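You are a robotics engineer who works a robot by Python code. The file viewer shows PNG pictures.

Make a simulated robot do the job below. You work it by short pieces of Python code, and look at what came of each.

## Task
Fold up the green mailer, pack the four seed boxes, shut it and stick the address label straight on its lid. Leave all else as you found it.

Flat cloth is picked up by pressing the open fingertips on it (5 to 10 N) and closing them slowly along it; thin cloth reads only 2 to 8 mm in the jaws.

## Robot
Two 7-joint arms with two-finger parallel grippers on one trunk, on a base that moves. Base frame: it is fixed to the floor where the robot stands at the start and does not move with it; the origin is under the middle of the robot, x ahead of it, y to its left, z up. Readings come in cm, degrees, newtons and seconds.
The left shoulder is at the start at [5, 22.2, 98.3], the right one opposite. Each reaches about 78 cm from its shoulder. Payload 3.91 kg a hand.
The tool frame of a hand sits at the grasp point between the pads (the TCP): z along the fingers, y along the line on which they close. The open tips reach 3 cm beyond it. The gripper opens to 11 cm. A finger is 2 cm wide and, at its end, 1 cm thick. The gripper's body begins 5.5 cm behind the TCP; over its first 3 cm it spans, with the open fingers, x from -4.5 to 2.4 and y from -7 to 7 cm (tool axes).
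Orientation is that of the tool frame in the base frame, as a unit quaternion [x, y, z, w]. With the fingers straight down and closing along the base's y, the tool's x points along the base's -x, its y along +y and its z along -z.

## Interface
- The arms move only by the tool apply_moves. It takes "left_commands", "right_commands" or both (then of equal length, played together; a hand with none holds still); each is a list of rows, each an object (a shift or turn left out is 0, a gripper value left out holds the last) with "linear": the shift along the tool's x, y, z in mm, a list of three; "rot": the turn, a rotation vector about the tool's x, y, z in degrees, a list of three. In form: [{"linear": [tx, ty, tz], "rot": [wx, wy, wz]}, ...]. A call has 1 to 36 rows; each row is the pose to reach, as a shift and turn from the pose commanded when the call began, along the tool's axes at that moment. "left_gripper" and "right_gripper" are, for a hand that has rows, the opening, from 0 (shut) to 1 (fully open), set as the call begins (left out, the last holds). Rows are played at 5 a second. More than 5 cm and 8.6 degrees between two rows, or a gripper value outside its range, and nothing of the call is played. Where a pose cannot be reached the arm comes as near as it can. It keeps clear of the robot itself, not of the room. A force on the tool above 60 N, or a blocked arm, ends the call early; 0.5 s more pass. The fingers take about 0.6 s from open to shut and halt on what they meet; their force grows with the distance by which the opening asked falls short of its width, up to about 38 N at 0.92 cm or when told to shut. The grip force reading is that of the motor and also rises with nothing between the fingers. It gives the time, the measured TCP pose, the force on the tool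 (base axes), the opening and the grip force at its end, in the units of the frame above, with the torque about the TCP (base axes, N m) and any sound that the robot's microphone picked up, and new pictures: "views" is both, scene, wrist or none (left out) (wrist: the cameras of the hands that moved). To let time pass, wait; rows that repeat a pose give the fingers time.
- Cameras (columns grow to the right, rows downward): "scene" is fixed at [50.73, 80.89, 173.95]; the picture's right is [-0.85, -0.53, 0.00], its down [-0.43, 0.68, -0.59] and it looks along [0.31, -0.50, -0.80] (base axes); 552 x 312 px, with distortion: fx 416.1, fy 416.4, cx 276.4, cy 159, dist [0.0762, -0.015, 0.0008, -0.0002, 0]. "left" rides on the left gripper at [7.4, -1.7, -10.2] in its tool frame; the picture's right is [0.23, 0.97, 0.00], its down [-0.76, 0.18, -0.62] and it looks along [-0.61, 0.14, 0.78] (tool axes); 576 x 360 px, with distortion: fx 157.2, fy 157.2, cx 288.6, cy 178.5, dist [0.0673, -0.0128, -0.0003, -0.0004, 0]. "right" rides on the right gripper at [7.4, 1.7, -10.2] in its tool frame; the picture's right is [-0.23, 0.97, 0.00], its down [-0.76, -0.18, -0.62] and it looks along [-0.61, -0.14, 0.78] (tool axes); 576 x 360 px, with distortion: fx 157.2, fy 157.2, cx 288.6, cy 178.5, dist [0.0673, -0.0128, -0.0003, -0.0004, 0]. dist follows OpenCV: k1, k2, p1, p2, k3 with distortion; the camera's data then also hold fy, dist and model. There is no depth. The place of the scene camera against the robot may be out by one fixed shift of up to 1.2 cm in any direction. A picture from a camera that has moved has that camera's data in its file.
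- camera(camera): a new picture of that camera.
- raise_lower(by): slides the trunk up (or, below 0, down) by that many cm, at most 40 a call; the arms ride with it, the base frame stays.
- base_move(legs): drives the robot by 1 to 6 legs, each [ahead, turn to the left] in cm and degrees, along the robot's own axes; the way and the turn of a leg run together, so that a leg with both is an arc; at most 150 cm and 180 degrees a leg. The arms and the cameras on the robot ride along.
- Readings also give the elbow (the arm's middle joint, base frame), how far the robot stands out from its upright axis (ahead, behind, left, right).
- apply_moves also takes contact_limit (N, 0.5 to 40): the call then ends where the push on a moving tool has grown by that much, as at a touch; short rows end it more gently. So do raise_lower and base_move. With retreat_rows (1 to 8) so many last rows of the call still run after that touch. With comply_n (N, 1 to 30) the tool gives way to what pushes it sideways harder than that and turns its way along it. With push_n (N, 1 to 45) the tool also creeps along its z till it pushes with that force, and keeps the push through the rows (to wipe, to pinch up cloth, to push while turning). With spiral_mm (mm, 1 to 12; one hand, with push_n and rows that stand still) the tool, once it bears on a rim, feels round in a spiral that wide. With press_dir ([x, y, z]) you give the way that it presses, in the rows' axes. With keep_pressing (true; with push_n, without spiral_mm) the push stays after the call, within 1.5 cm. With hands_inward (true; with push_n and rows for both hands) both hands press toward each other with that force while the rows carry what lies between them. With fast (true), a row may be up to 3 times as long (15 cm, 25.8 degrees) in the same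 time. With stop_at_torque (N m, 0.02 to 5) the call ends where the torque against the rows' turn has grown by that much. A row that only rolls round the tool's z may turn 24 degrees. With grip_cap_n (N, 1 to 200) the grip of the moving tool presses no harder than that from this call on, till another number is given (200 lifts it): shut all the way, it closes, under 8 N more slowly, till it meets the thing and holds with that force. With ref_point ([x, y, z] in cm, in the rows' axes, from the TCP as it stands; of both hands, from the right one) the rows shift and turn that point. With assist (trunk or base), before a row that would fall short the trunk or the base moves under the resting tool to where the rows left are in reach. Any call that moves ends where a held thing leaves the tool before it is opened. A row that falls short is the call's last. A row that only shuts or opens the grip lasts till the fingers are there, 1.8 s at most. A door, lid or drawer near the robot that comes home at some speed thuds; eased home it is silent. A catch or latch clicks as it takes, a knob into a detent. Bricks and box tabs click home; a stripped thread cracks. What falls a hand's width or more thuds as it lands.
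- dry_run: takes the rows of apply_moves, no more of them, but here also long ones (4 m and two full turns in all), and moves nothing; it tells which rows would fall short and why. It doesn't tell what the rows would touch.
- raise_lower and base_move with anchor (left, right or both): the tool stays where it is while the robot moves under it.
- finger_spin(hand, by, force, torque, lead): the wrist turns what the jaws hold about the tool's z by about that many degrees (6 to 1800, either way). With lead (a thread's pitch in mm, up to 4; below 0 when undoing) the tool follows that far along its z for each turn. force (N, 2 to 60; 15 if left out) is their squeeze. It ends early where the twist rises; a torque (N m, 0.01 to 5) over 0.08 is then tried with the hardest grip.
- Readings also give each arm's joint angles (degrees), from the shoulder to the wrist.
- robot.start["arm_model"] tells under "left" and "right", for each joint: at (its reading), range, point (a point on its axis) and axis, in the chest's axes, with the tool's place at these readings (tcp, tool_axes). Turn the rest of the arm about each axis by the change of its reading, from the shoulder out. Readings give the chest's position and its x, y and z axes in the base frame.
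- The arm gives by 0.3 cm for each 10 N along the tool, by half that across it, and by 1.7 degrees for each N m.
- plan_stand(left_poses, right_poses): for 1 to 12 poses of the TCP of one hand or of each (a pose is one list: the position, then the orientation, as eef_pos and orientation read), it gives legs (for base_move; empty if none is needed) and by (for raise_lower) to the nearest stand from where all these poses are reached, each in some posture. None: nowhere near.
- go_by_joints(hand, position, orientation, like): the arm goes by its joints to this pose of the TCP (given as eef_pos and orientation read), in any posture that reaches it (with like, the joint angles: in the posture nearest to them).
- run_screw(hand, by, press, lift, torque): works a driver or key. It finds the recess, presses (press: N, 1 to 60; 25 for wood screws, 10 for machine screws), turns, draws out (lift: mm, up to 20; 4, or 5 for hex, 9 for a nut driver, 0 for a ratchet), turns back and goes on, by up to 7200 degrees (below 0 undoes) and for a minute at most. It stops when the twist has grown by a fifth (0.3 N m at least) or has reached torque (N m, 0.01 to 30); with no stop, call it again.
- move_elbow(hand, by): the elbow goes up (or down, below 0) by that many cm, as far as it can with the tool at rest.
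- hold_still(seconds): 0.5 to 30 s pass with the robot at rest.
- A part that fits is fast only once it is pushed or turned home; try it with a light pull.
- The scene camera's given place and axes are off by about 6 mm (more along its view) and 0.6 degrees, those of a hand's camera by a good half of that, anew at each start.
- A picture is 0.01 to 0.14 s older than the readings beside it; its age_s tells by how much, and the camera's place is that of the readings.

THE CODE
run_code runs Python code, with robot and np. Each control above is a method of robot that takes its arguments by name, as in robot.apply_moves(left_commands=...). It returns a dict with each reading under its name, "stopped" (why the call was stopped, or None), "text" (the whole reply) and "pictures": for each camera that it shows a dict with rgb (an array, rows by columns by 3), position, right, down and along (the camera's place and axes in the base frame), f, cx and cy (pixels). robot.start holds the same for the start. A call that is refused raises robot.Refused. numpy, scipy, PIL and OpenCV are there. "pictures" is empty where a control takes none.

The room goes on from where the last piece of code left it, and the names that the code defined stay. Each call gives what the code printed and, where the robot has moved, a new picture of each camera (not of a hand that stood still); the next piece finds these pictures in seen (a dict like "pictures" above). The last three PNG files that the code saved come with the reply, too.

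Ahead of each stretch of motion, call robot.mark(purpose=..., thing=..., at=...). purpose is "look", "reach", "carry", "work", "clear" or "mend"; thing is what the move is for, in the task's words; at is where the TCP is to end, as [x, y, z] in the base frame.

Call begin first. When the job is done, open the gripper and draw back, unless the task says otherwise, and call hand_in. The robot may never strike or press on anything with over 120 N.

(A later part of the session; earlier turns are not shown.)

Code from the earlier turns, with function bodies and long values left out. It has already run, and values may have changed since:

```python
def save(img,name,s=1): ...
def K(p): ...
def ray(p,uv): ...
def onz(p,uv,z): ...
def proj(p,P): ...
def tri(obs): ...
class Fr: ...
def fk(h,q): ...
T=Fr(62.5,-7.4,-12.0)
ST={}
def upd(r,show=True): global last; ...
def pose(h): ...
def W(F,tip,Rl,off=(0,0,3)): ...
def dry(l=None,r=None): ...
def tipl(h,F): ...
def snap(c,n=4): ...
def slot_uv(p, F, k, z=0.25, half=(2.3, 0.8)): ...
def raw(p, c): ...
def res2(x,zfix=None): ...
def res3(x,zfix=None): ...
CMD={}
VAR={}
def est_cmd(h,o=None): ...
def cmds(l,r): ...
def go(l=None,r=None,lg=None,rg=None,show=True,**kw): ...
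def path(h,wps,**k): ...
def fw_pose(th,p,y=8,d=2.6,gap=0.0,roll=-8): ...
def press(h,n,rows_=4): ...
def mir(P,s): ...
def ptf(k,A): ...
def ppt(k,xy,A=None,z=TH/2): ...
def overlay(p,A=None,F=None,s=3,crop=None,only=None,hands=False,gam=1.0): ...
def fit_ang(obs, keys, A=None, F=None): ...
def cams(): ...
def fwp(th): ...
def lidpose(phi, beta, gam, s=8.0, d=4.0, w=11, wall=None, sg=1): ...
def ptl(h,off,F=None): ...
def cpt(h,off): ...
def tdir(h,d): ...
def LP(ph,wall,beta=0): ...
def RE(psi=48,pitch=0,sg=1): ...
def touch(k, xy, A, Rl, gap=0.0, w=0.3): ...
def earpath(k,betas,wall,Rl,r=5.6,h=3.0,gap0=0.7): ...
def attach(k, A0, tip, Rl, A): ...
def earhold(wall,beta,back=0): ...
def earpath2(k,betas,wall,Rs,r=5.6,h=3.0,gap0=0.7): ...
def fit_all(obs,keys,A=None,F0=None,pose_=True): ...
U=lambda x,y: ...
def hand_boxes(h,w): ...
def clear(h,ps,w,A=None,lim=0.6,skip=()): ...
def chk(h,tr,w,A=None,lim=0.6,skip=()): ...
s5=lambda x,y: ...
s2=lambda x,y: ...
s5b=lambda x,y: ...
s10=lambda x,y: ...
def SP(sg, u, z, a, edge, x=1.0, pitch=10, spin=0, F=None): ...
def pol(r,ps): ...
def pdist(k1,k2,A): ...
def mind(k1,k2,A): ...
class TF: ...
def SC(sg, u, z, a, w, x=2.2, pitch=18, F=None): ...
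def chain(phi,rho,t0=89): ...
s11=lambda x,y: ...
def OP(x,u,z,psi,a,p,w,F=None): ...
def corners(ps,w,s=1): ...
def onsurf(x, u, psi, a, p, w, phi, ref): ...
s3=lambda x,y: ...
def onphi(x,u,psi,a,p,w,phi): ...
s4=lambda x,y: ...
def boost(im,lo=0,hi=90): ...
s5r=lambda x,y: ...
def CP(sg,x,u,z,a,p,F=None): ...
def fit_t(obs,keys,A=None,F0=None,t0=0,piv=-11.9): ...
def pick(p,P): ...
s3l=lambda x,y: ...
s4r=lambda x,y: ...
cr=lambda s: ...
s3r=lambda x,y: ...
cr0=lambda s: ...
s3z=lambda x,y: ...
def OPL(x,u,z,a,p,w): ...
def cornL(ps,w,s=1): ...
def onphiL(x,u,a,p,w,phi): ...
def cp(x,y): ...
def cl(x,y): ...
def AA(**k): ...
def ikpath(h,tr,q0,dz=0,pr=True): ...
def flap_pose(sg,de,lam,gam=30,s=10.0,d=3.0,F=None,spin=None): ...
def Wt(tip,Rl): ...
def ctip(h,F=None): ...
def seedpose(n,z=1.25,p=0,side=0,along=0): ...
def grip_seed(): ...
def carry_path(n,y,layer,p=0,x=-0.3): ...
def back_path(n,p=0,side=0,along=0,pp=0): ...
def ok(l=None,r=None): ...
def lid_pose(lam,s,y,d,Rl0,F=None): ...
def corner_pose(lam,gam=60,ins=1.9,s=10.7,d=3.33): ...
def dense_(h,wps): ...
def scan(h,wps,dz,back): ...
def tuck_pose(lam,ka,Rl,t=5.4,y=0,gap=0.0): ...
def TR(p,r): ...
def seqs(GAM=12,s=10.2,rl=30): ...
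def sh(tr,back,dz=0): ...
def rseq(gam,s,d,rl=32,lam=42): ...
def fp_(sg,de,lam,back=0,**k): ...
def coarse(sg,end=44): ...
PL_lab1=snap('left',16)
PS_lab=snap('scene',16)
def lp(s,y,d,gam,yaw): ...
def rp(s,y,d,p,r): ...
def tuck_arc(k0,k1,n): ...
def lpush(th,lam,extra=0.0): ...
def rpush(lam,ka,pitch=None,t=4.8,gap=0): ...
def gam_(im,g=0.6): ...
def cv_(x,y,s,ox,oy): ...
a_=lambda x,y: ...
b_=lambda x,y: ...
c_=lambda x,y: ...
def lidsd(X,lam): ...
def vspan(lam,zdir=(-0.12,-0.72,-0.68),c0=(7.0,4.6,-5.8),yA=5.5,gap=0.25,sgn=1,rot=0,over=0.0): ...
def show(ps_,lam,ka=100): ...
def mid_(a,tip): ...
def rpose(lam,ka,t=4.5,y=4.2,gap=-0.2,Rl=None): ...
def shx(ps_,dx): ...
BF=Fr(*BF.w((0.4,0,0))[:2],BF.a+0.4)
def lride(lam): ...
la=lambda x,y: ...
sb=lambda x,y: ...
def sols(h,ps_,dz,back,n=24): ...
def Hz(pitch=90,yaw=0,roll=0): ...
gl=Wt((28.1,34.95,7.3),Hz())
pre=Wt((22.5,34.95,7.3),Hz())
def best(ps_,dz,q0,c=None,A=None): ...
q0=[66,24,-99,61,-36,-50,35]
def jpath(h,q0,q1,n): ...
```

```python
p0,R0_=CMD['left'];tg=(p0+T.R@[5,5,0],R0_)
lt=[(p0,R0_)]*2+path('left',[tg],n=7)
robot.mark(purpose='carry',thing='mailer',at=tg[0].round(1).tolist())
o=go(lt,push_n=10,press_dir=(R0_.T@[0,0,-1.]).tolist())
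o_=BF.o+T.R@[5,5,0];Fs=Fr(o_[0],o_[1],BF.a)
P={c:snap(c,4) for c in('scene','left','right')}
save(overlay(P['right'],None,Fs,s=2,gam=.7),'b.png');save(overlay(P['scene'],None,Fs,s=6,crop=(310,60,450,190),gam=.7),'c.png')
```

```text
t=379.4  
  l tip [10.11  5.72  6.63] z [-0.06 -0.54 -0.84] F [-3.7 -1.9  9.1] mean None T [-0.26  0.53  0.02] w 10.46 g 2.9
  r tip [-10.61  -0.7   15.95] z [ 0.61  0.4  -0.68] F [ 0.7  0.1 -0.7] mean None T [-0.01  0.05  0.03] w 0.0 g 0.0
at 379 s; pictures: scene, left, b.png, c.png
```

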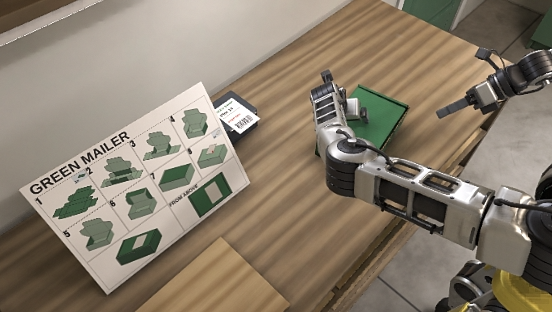

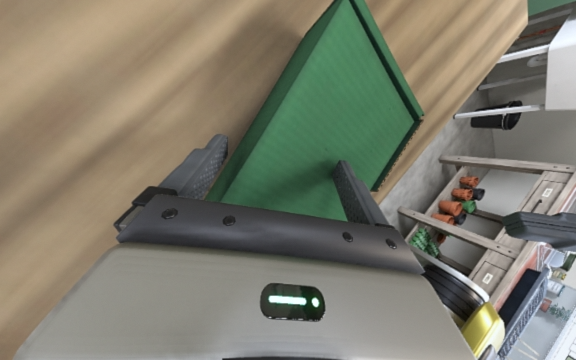

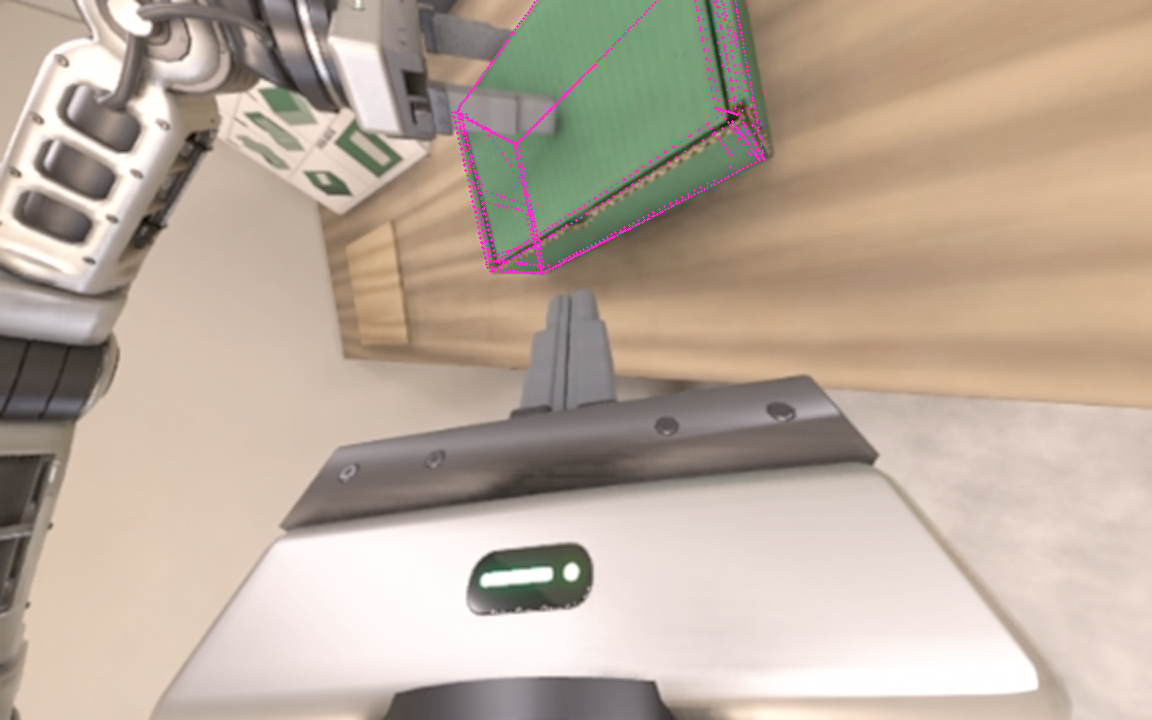

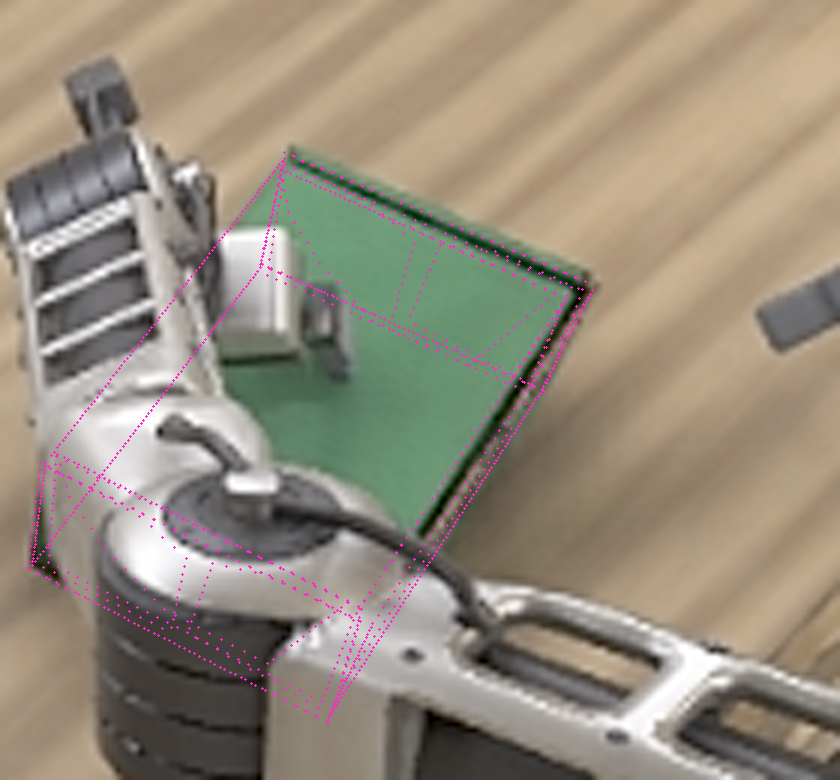

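```python
BF=Fr(*Fs.w((-0.1,-0.3,0))[:2],Fs.a)
def ony(p,uv,y):
    d=T.R.T@ray(p,uv);o=T.l(p['position']);return o+d*(y-o[1])/d[1]
cf=T.l(onz(PS_lab,(249.5,183.5),80));ct=ony(PS_lab,(201,81.5),cf[1]);print(cf,ct)
CARD=np.array([cf+(ct-cf)*a+[0,b,0] for a in np.linspace(0,1,60) for b in np.arange(0,12,0.7)])
DISP=np.array([(x,y,z) for x in np.arange(29.8,41.3,0.8) for y in np.arange(29,41.2,0.8) for z in(1,3,5,7)])
def gap(h,ps_,w,pts):
    X=(T.w(pts)-ps_[0])@ps_[1];best_=(99,'')
    for nm,*rg in hand_boxes(h,w):
        rg=np.array(rg);d=np.maximum(rg[:,0]-X,X-rg[:,1]);sd=(np.linalg.norm(np.maximum(d,0),axis=1)+np.minimum(d.max(1),0)).min()
        if sd<best_[0]: best_=(round(float(sd),1),nm)
    return best_
DZ=-8
up=(CMD['left'][0]+[0,0,5.5],CMD['left'][1])
pre=Wt((21.5,34.95,7.3),Hz())
qa=best(up,0,ST['left_joint angles'])[0];qb=best(sh([pre],0,DZ)[0],0,q0)[0]
jp=jpath('left',qa,qb,8);tgt=sh([pre],0,DZ)[0]
e_=tgt[0]-jp[-1][0];jp=[(p+e_*(i+1)/8,Rr) for i,(p,Rr) in enumerate(jp[:-1])]+[tgt]
l1=path('left',[up],n=3);l2=path('left',jp,start=up,v=3.2,w=7.2)
print(len(l2),[T.l(q[0]+3*q[1][:,2]).round().tolist() for q in l2[::3]])
print([gap('left',q,5,CARD) for q in l2[::2]],gap('left',pre,3,CARD),gap('left',gl,3,CARD),gap('left',gl,3,DISP));chk('left',l2,10.4,lim=1.0);print(clear('left',pre,3,lim=3),clear('left',gl,3,lim=3))
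rw_=W(BF,(3.5,-11,18-DZ),TR(12,10));r2=path('right',[W(BF,(-8,-10,21),TR(26,24)),rw_],n=len(l2))
dry(l1+l2,[CMD['right']]*3+r2);
```

```text
[17.09 44.8   0.  ] [30.99 44.8  27.62]
22 [[10.0, 14.0, 12.0], [12.0, 13.0, 12.0], [15.0, 13.0, 14.0], [18.0, 14.0, 15.0], [21.0, 18.0, 16.0], [22.0, 24.0, 16.0], [22.0, 30.0, 16.0], [21.0, 35.0, 15.0]]
[(22.0, 'body'), (22.0, 'body'), (21.7, 'body'), (20.6, 'body'), (18.6, 'cam'), (16.1, 'cam'), (14.0, 'cam'), (11.9, 'cam'), (10.8, 'cam'), (10.9, 'cam'), (10.4, 'tip')] (8.5, 'cam') (2.6, 'cam') (1.7, 'tip')
['table 1.6'] ['table 1.6']
dry: every row is in reach
at 379 s; pictures: scene
```

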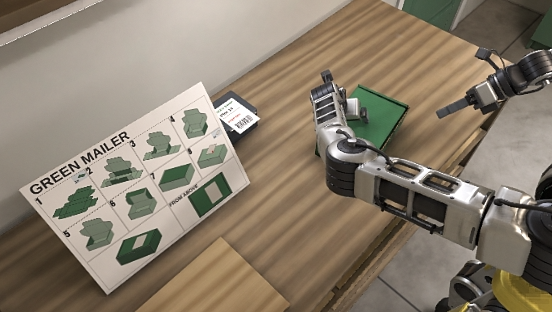

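```python
robot.mark(purpose='clear',thing='mailer lid',at=up[0].round(1).tolist())
o=go(l1)
robot.mark(purpose='reach',thing='address label',at=gl[0].round(1).tolist())
l2=path('left',jp,v=3.2,w=7.2);r2=path('right',[W(BF,(-8,-10,21),TR(26,24)),rw_],n=len(l2))
o=go(l2,r2,lg=3.0,rg=4.2)
print(tipl('left',T),ST['left_joint angles'],T.l(ST['left_elbow']))
P={c:snap(c,6) for c in('scene','left','right')}
save(P['left']['rgb'],'a.png',2);save(overlay(P['right'],s=2,gam=.7),'b.png');save(overlay(P['scene'],s=6,crop=(290,60,450,190),gam=.7),'c.png')
```

```text
t=380.4  
  l tip [ 4.53  2.22 11.52] z [-0.05 -0.53 -0.85] F [-0.4 -0.9 -0.8] mean None T [ 0.02  0.01 -0.04] w 10.36 g 0.0
  r tip [-16.33  -4.49  16.05] z [ 0.61  0.4  -0.68] F [-0.7 -0.3  0.2] mean None T [ 0.   -0.02  0.  ] w 0.0 g 0.1
t=385.3  
  l tip [19.86 19.57 15.32] z [ 0.98 -0.18  0.  ] F [-0.2  0.3 -0.5] mean None T [0. 0. 0.] w 3.0 g 0.1
  r tip [  3.37 -10.96  26.04] z [ 0.21  0.18 -0.96] F [-0.8 -0.2  0.3] mean None T [-0.04 -0.04 -0.01] w 4.24 g 0.0
[21.47 34.96 15.32] [50.4, 29.9, -84.5, 74.7, -46.9, -55.5, 27.5] [-18.27  54.86  27.26]
at 385 s; pictures: scene, right, left, a.png, b.png, c.png
```

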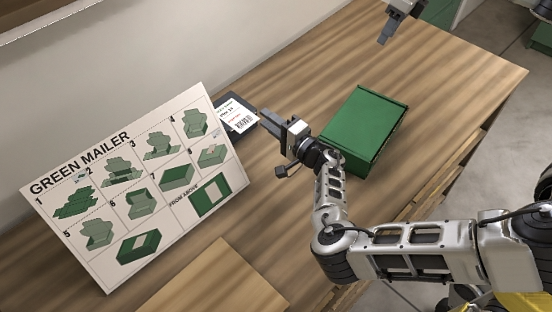

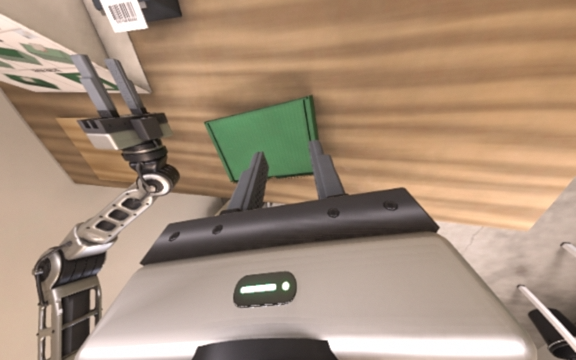

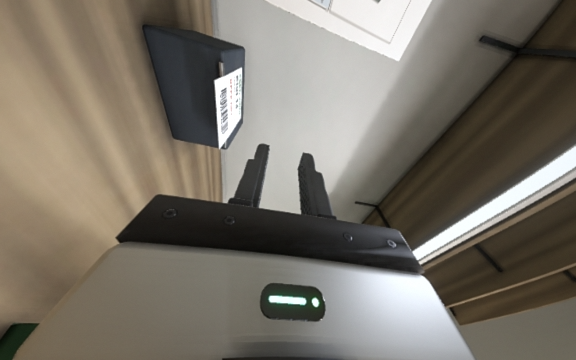

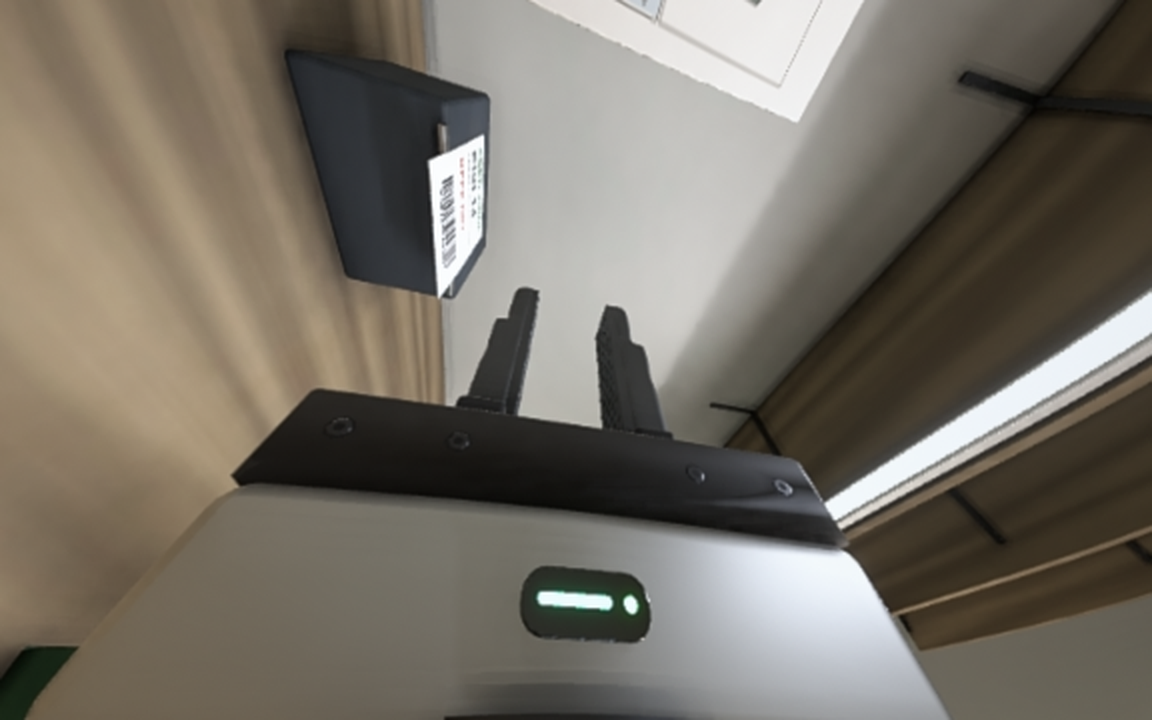

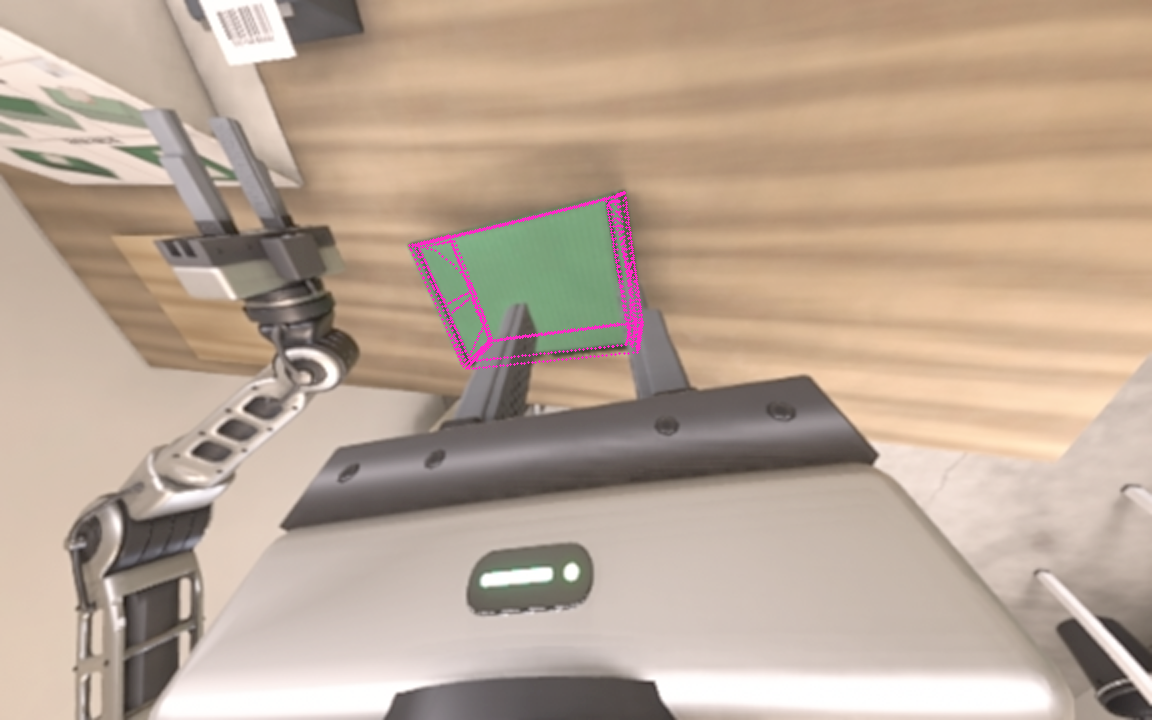

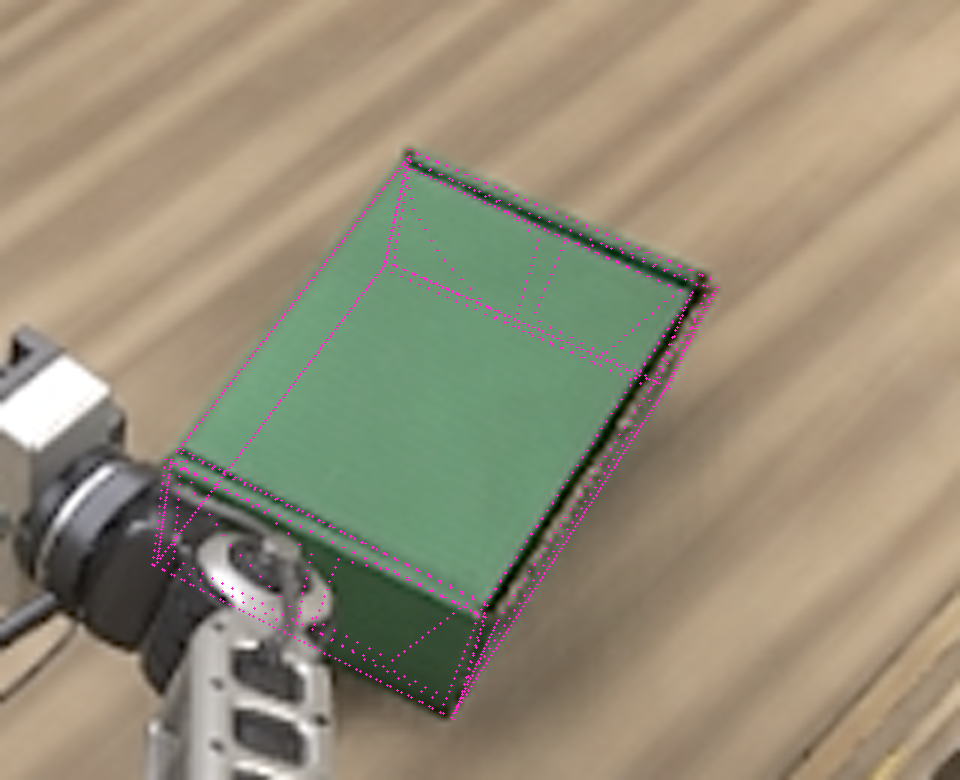

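```python
PL_lab2=snap('left',16);PR_lab2=snap('right',16);PS_lab2=snap('scene',16)
save(gam_(PL_lab2['rgb'][15:160,135:255],.8),'a.png',7);save(PR_lab2['rgb'][0:45,85:190],'b.png',10);save(gam_(PS_lab2['rgb'][78:185,312:415],.8),'c.png',9)
```

```text
at 385 s; pictures: a.png, b.png, c.png
```

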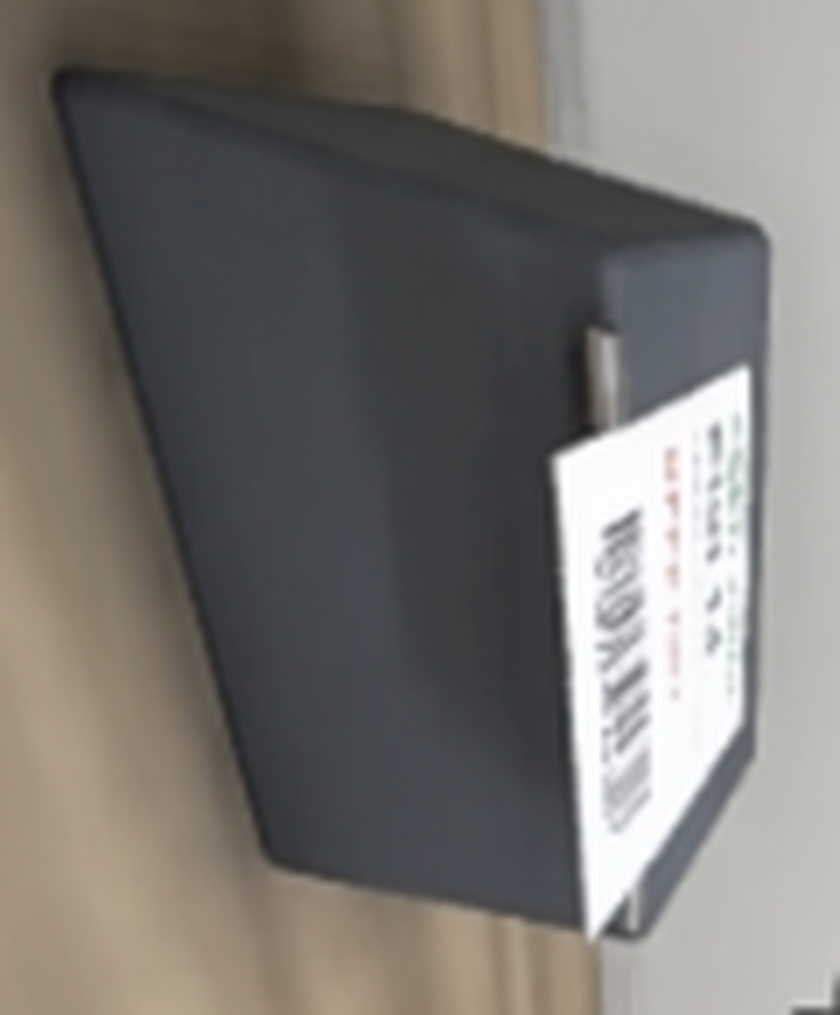

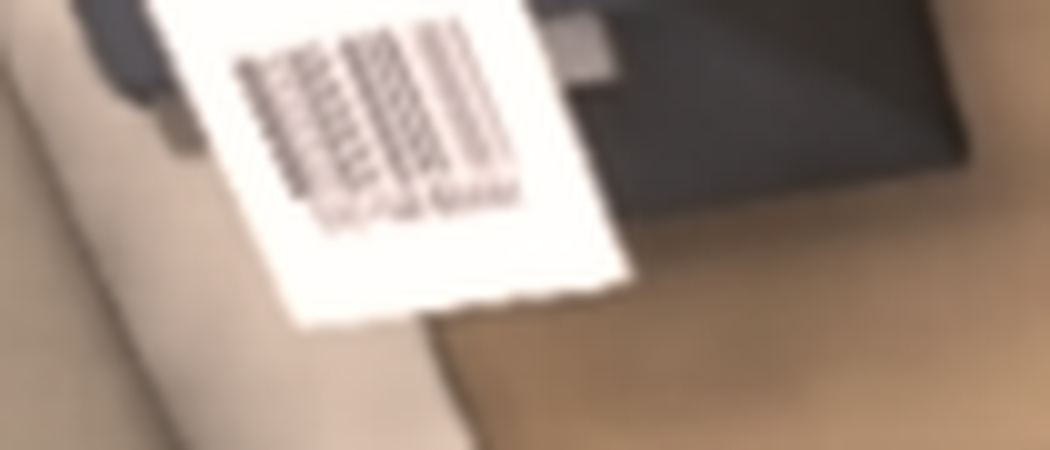

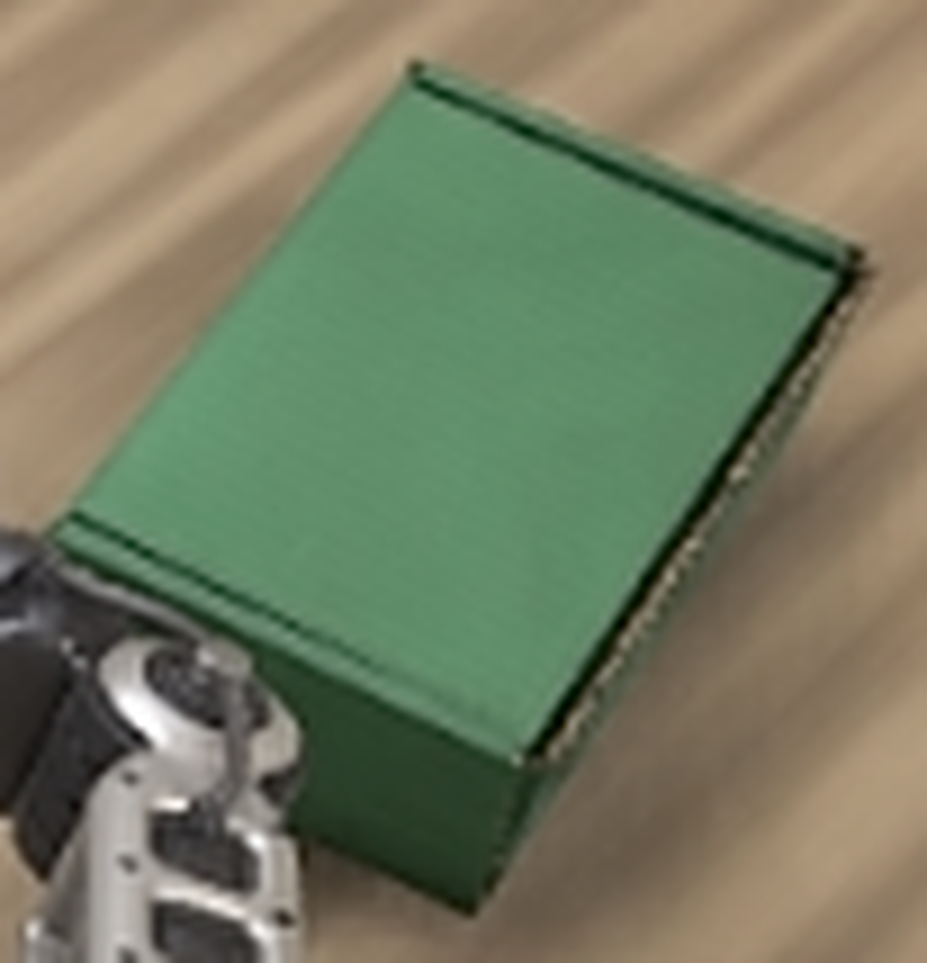

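```python
l2_=lambda x,y:cv_(x,y,7,135,15);r2_=lambda x,y:cv_(x,y,10,85,0)
V={'near right':[(PL_lab1,la(205,649)),(PS_lab,sb(782,468)),(PL_lab2,l2_(590,943)),(PR_lab2,r2_(636,281))],
'near left':[(PL_lab1,la(802,211)),(PS_lab,sb(491,691)),(PL_lab2,l2_(552,455)),(PR_lab2,r2_(300,331))],
'far right':[(PL_lab1,la(532,855)),(PS_lab,sb(374,174)),(PL_lab2,l2_(743,722))],
'plate right':[(PL_lab1,la(213,738)),(PL_lab2,l2_(628,932)),(PR_lab2,r2_(620,78))],
'plate left':[(PL_lab1,la(980,217)),(PL_lab2,l2_(591,330)),(PR_lab2,r2_(175,157))]}
for k,v in V.items():
    X,e=tri(v);X2,e2=tri([v[0],v[2]] if len(v)>2 and 'plate' not in k else v[:2]);print(k,T.l(X).round(2),np.round(e,2),'left only',T.l(X2).round(2))
print(T.l(onz(PL_lab2,l2_(749,365),87.2)))
```

```text
near right [26.66 30.91  7.42] [0.27 0.12 0.14 0.1 ] left only [26.12 31.15  7.68]
near left [26.61 38.74  7.36] [0.23 0.13 0.13 0.06] left only [26.04 38.78  7.65]
far right [38.2  31.19  7.6 ] [0.21 0.16 0.07] left only [37.67 31.32  7.75]
plate right [29.09 29.85  7.31] [0.22 0.18 0.12] left only [28.56 30.06  7.6 ]
plate left [29.07 39.97  7.2 ] [0.14 0.11 0.06] left only [28.71 39.98  7.4 ]
[40.04 38.63  7.2 ]
at 385 s; pictures: none, as the robot has not moved
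```

```python
o=upd(robot.raise_lower(by=-7.9,contact_limit=5))
for h in('left','right'): CMD[h]=pose(h);VAR[h]=1.0
if not o['stopped']:
    o=go(path('left',[Wt((25.6,34.87,7.4),Hz())],n=4),contact_limit=4)
print(tipl('left',T),ST['left_joint angles'])
P={c:snap(c,8) for c in('scene','left','right')};PL_lab3=P['left']
save(gam_(P['left']['rgb'][0:220,170:390],.8),'a.png',5);save(P['right']['rgb'],'b.png',2)
```

```text
t=390.6 stop=None
 l tip [21.5  34.89  7.45] z [1. 0. 0.] F [-0.2 -0.6 -0.2] w 3.00 g 0.0
 r tip [10.87  1.84 18.18] z [ 0.17  0.21 -0.96] F [ 0.1  0.8 -0.7] w 4.24 g 0.1
t=392.7  
  l tip [23.77 18.75  7.51] z [ 0.98 -0.18  0.  ] F [ 0.  -0.1 -1.2] mean None T [-0.    0.01  0.  ] w 3.0 g 0.0
  r tip [  3.45 -11.09  18.14] z [ 0.21  0.18 -0.96] F [ 0.4  0.  -0.8] mean None T [-0.01  0.01 -0.03] w 4.24 g 0.1
[25.46 34.86  7.51] [53.1, 24.1, -83.8, 61.4, -48.9, -48.9, 32.1]
at 393 s; pictures: scene, right, left, a.png, b.png
```

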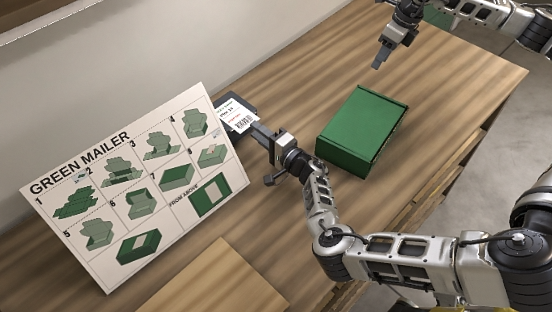

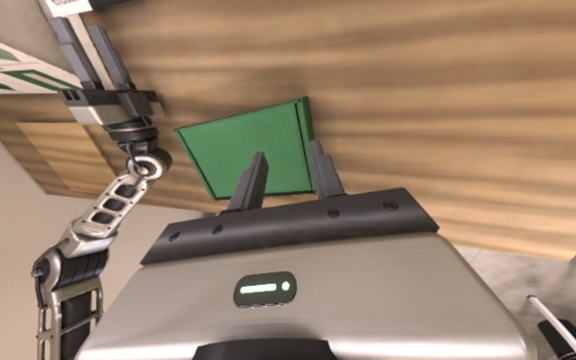

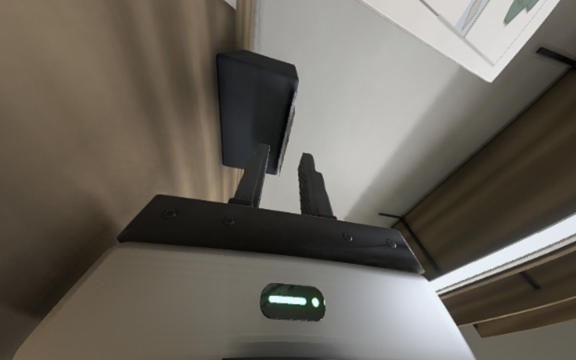

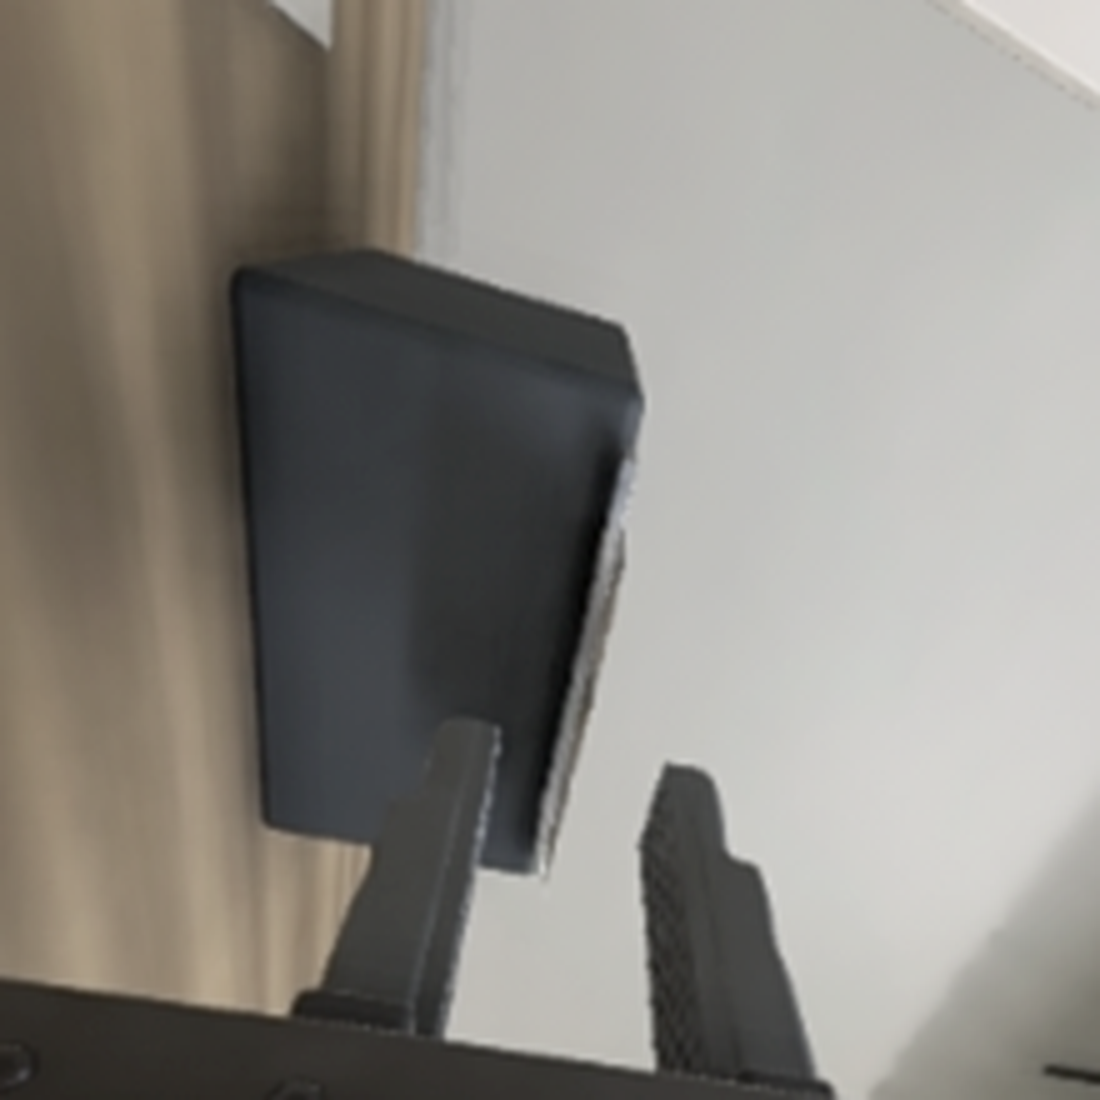

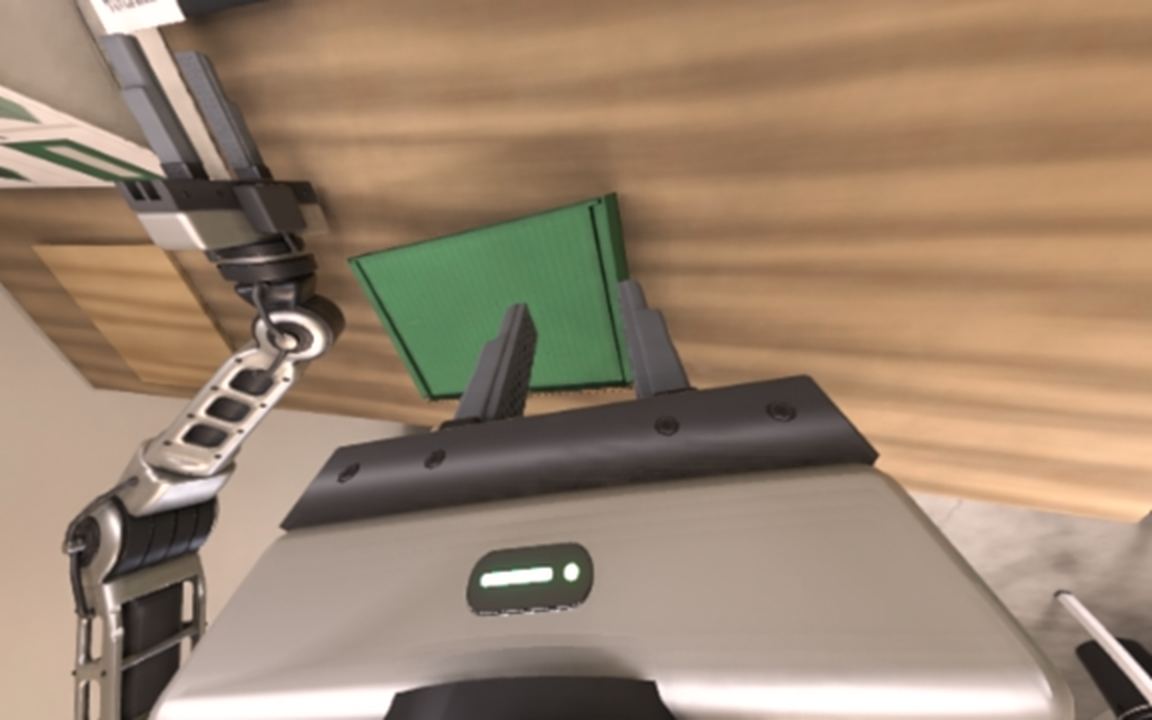

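```python
def onx(p,uv,x):
    d=T.R.T@ray(p,uv);o=T.l(p['position']);return o+d*(x-o[0])/d[0]
l3_=lambda x,y:cv_(x,y,5,170,0)
print(onx(PL_lab3,l3_(623,528),26.55),onx(PL_lab3,l3_(546,882),26.55))
for s_ in(1,-1): print((proj(PL_lab3,pose('left')[0]+pose('left')[1]@[1,s_*1.5,3])[0]-[170,0]+.5)*5)
print(ctip('left',T))
zl=np.mean([onx(PL_lab3,l3_(623,528),26.55)[2],onx(PL_lab3,l3_(546,882),26.55)[2]]);print(zl)
gl=Wt((28.0,34.87,np.clip(zl-0.05,7.3,7.55)),Hz())
o=go(path('left',[gl],n=3),contact_limit=3)
if not o['stopped']:
    o=go([CMD['left']],lg=0,grip_cap_n=20)
P={c:snap(c,6) for c in('scene','left','right')}
save(gam_(P['left']['rgb'][0:220,170:390],.8),'a.png',5);save(P['scene']['rgb'][80:190,200:320],'b.png',8)
```

```text
[26.55 39.29  7.29] [26.55 31.48  7.42]
[668.38 755.93]
[513.24 723.28]
[25.53 34.87  7.46]
7.354583711518604
t=394.1  
  l tip [26.3  18.45  7.29] z [ 0.98 -0.18  0.  ] F [ 0.3 -0.1  0.8] mean None T [-0.03 -0.03 -0.01] w 3.0 g 0.1
  r tip [  3.46 -11.1   18.14] z [ 0.21  0.18 -0.96] F [ 0.3  0.2 -1.2] mean None T [ 0.03 -0.02 -0.03] w 4.24 g 0.0
t=395.5  
  l tip [26.14 18.39  7.6 ] z [ 0.98 -0.18  0.01] F [-0.7  0.6  4.6] mean [-0.05  0.14  0.61] T [-0.04 -0.19 -0.01] w 0.01 g 30.8
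  r tip [  3.41 -11.1   18.17] z [ 0.21  0.18 -0.96] F [-0.3 -0.3  0.4] mean [-0.08 -0.01  0.04] T [-0.02 -0.02 -0.01] w 4.24 g 0.0
at 396 s; pictures: scene, left, a.png, b.png
```

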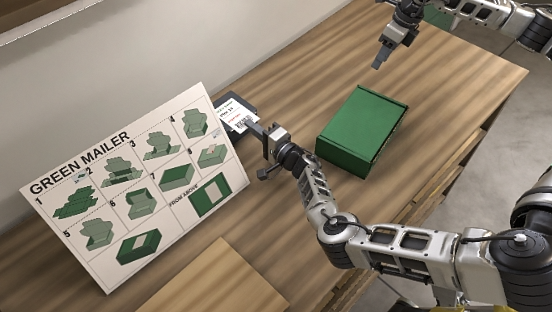

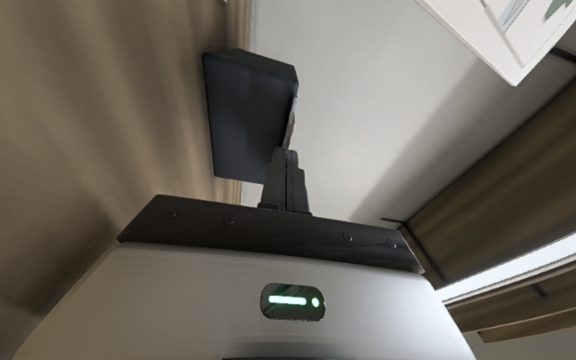

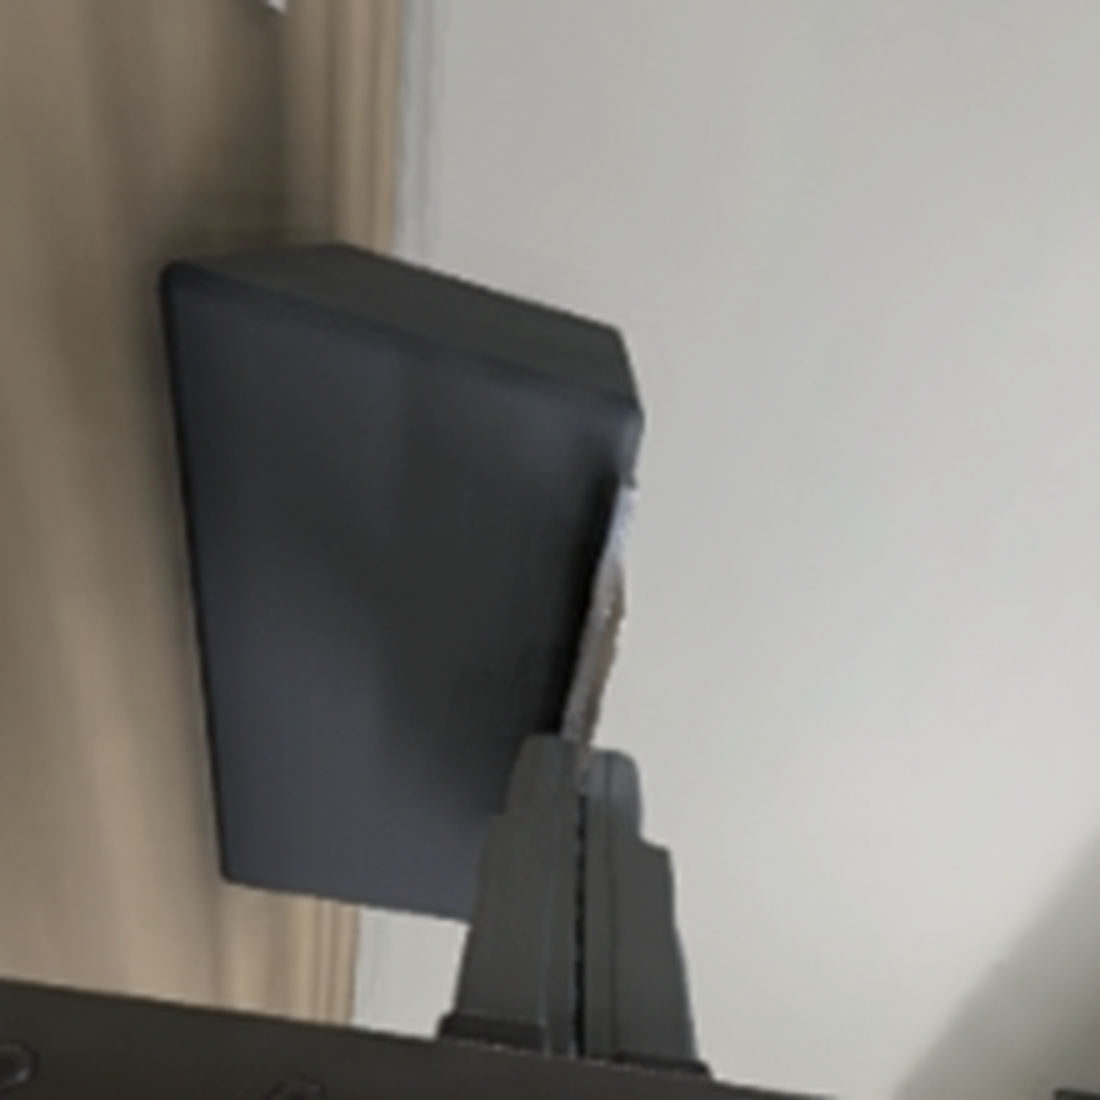

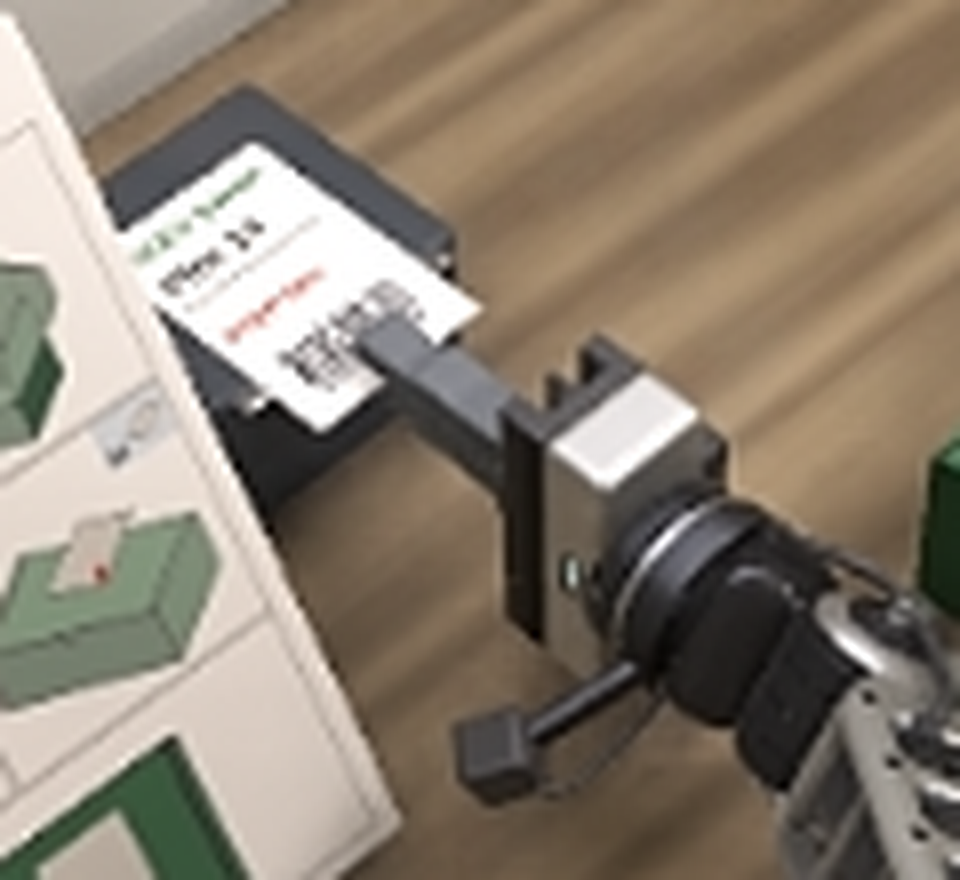

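```python
p0,R0_=CMD['left']
lt=[(p0+T.R@np.array(d,float),R0_) for d in[(-0.2,0,0.35),(-0.7,0,0.6),(-1.4,0,0.9),(-2.4,0,1.4),(-3.5,0,2.0),(-4.5,0,2.7)]]
robot.mark(purpose='carry',thing='address label',at=BF.w((-7.3,-1.9,9.8)).round(1).tolist())
o=go(lt,contact_limit=16)
P={c:snap(c,6) for c in('scene','left','right')}
save(gam_(P['left']['rgb'][0:220,170:390],.8),'a.png',5);save(P['scene']['rgb'][80:190,200:320],'b.png',8)
```

```text
t=398.2  
  l tip [21.87 19.11  9.69] z [ 0.98 -0.18  0.  ] F [0.6 0.7 0.4] mean None T [-0.03  0.02 -0.02] w 0.01 g 30.4
  r tip [  3.46 -11.1   18.14] z [ 0.21  0.18 -0.96] F [ 0.2 -0.4 -0.3] mean None T [-0.01  0.02 -0.02] w 4.24 g 0.0
at 398 s; pictures: scene, left, a.png, b.png
```

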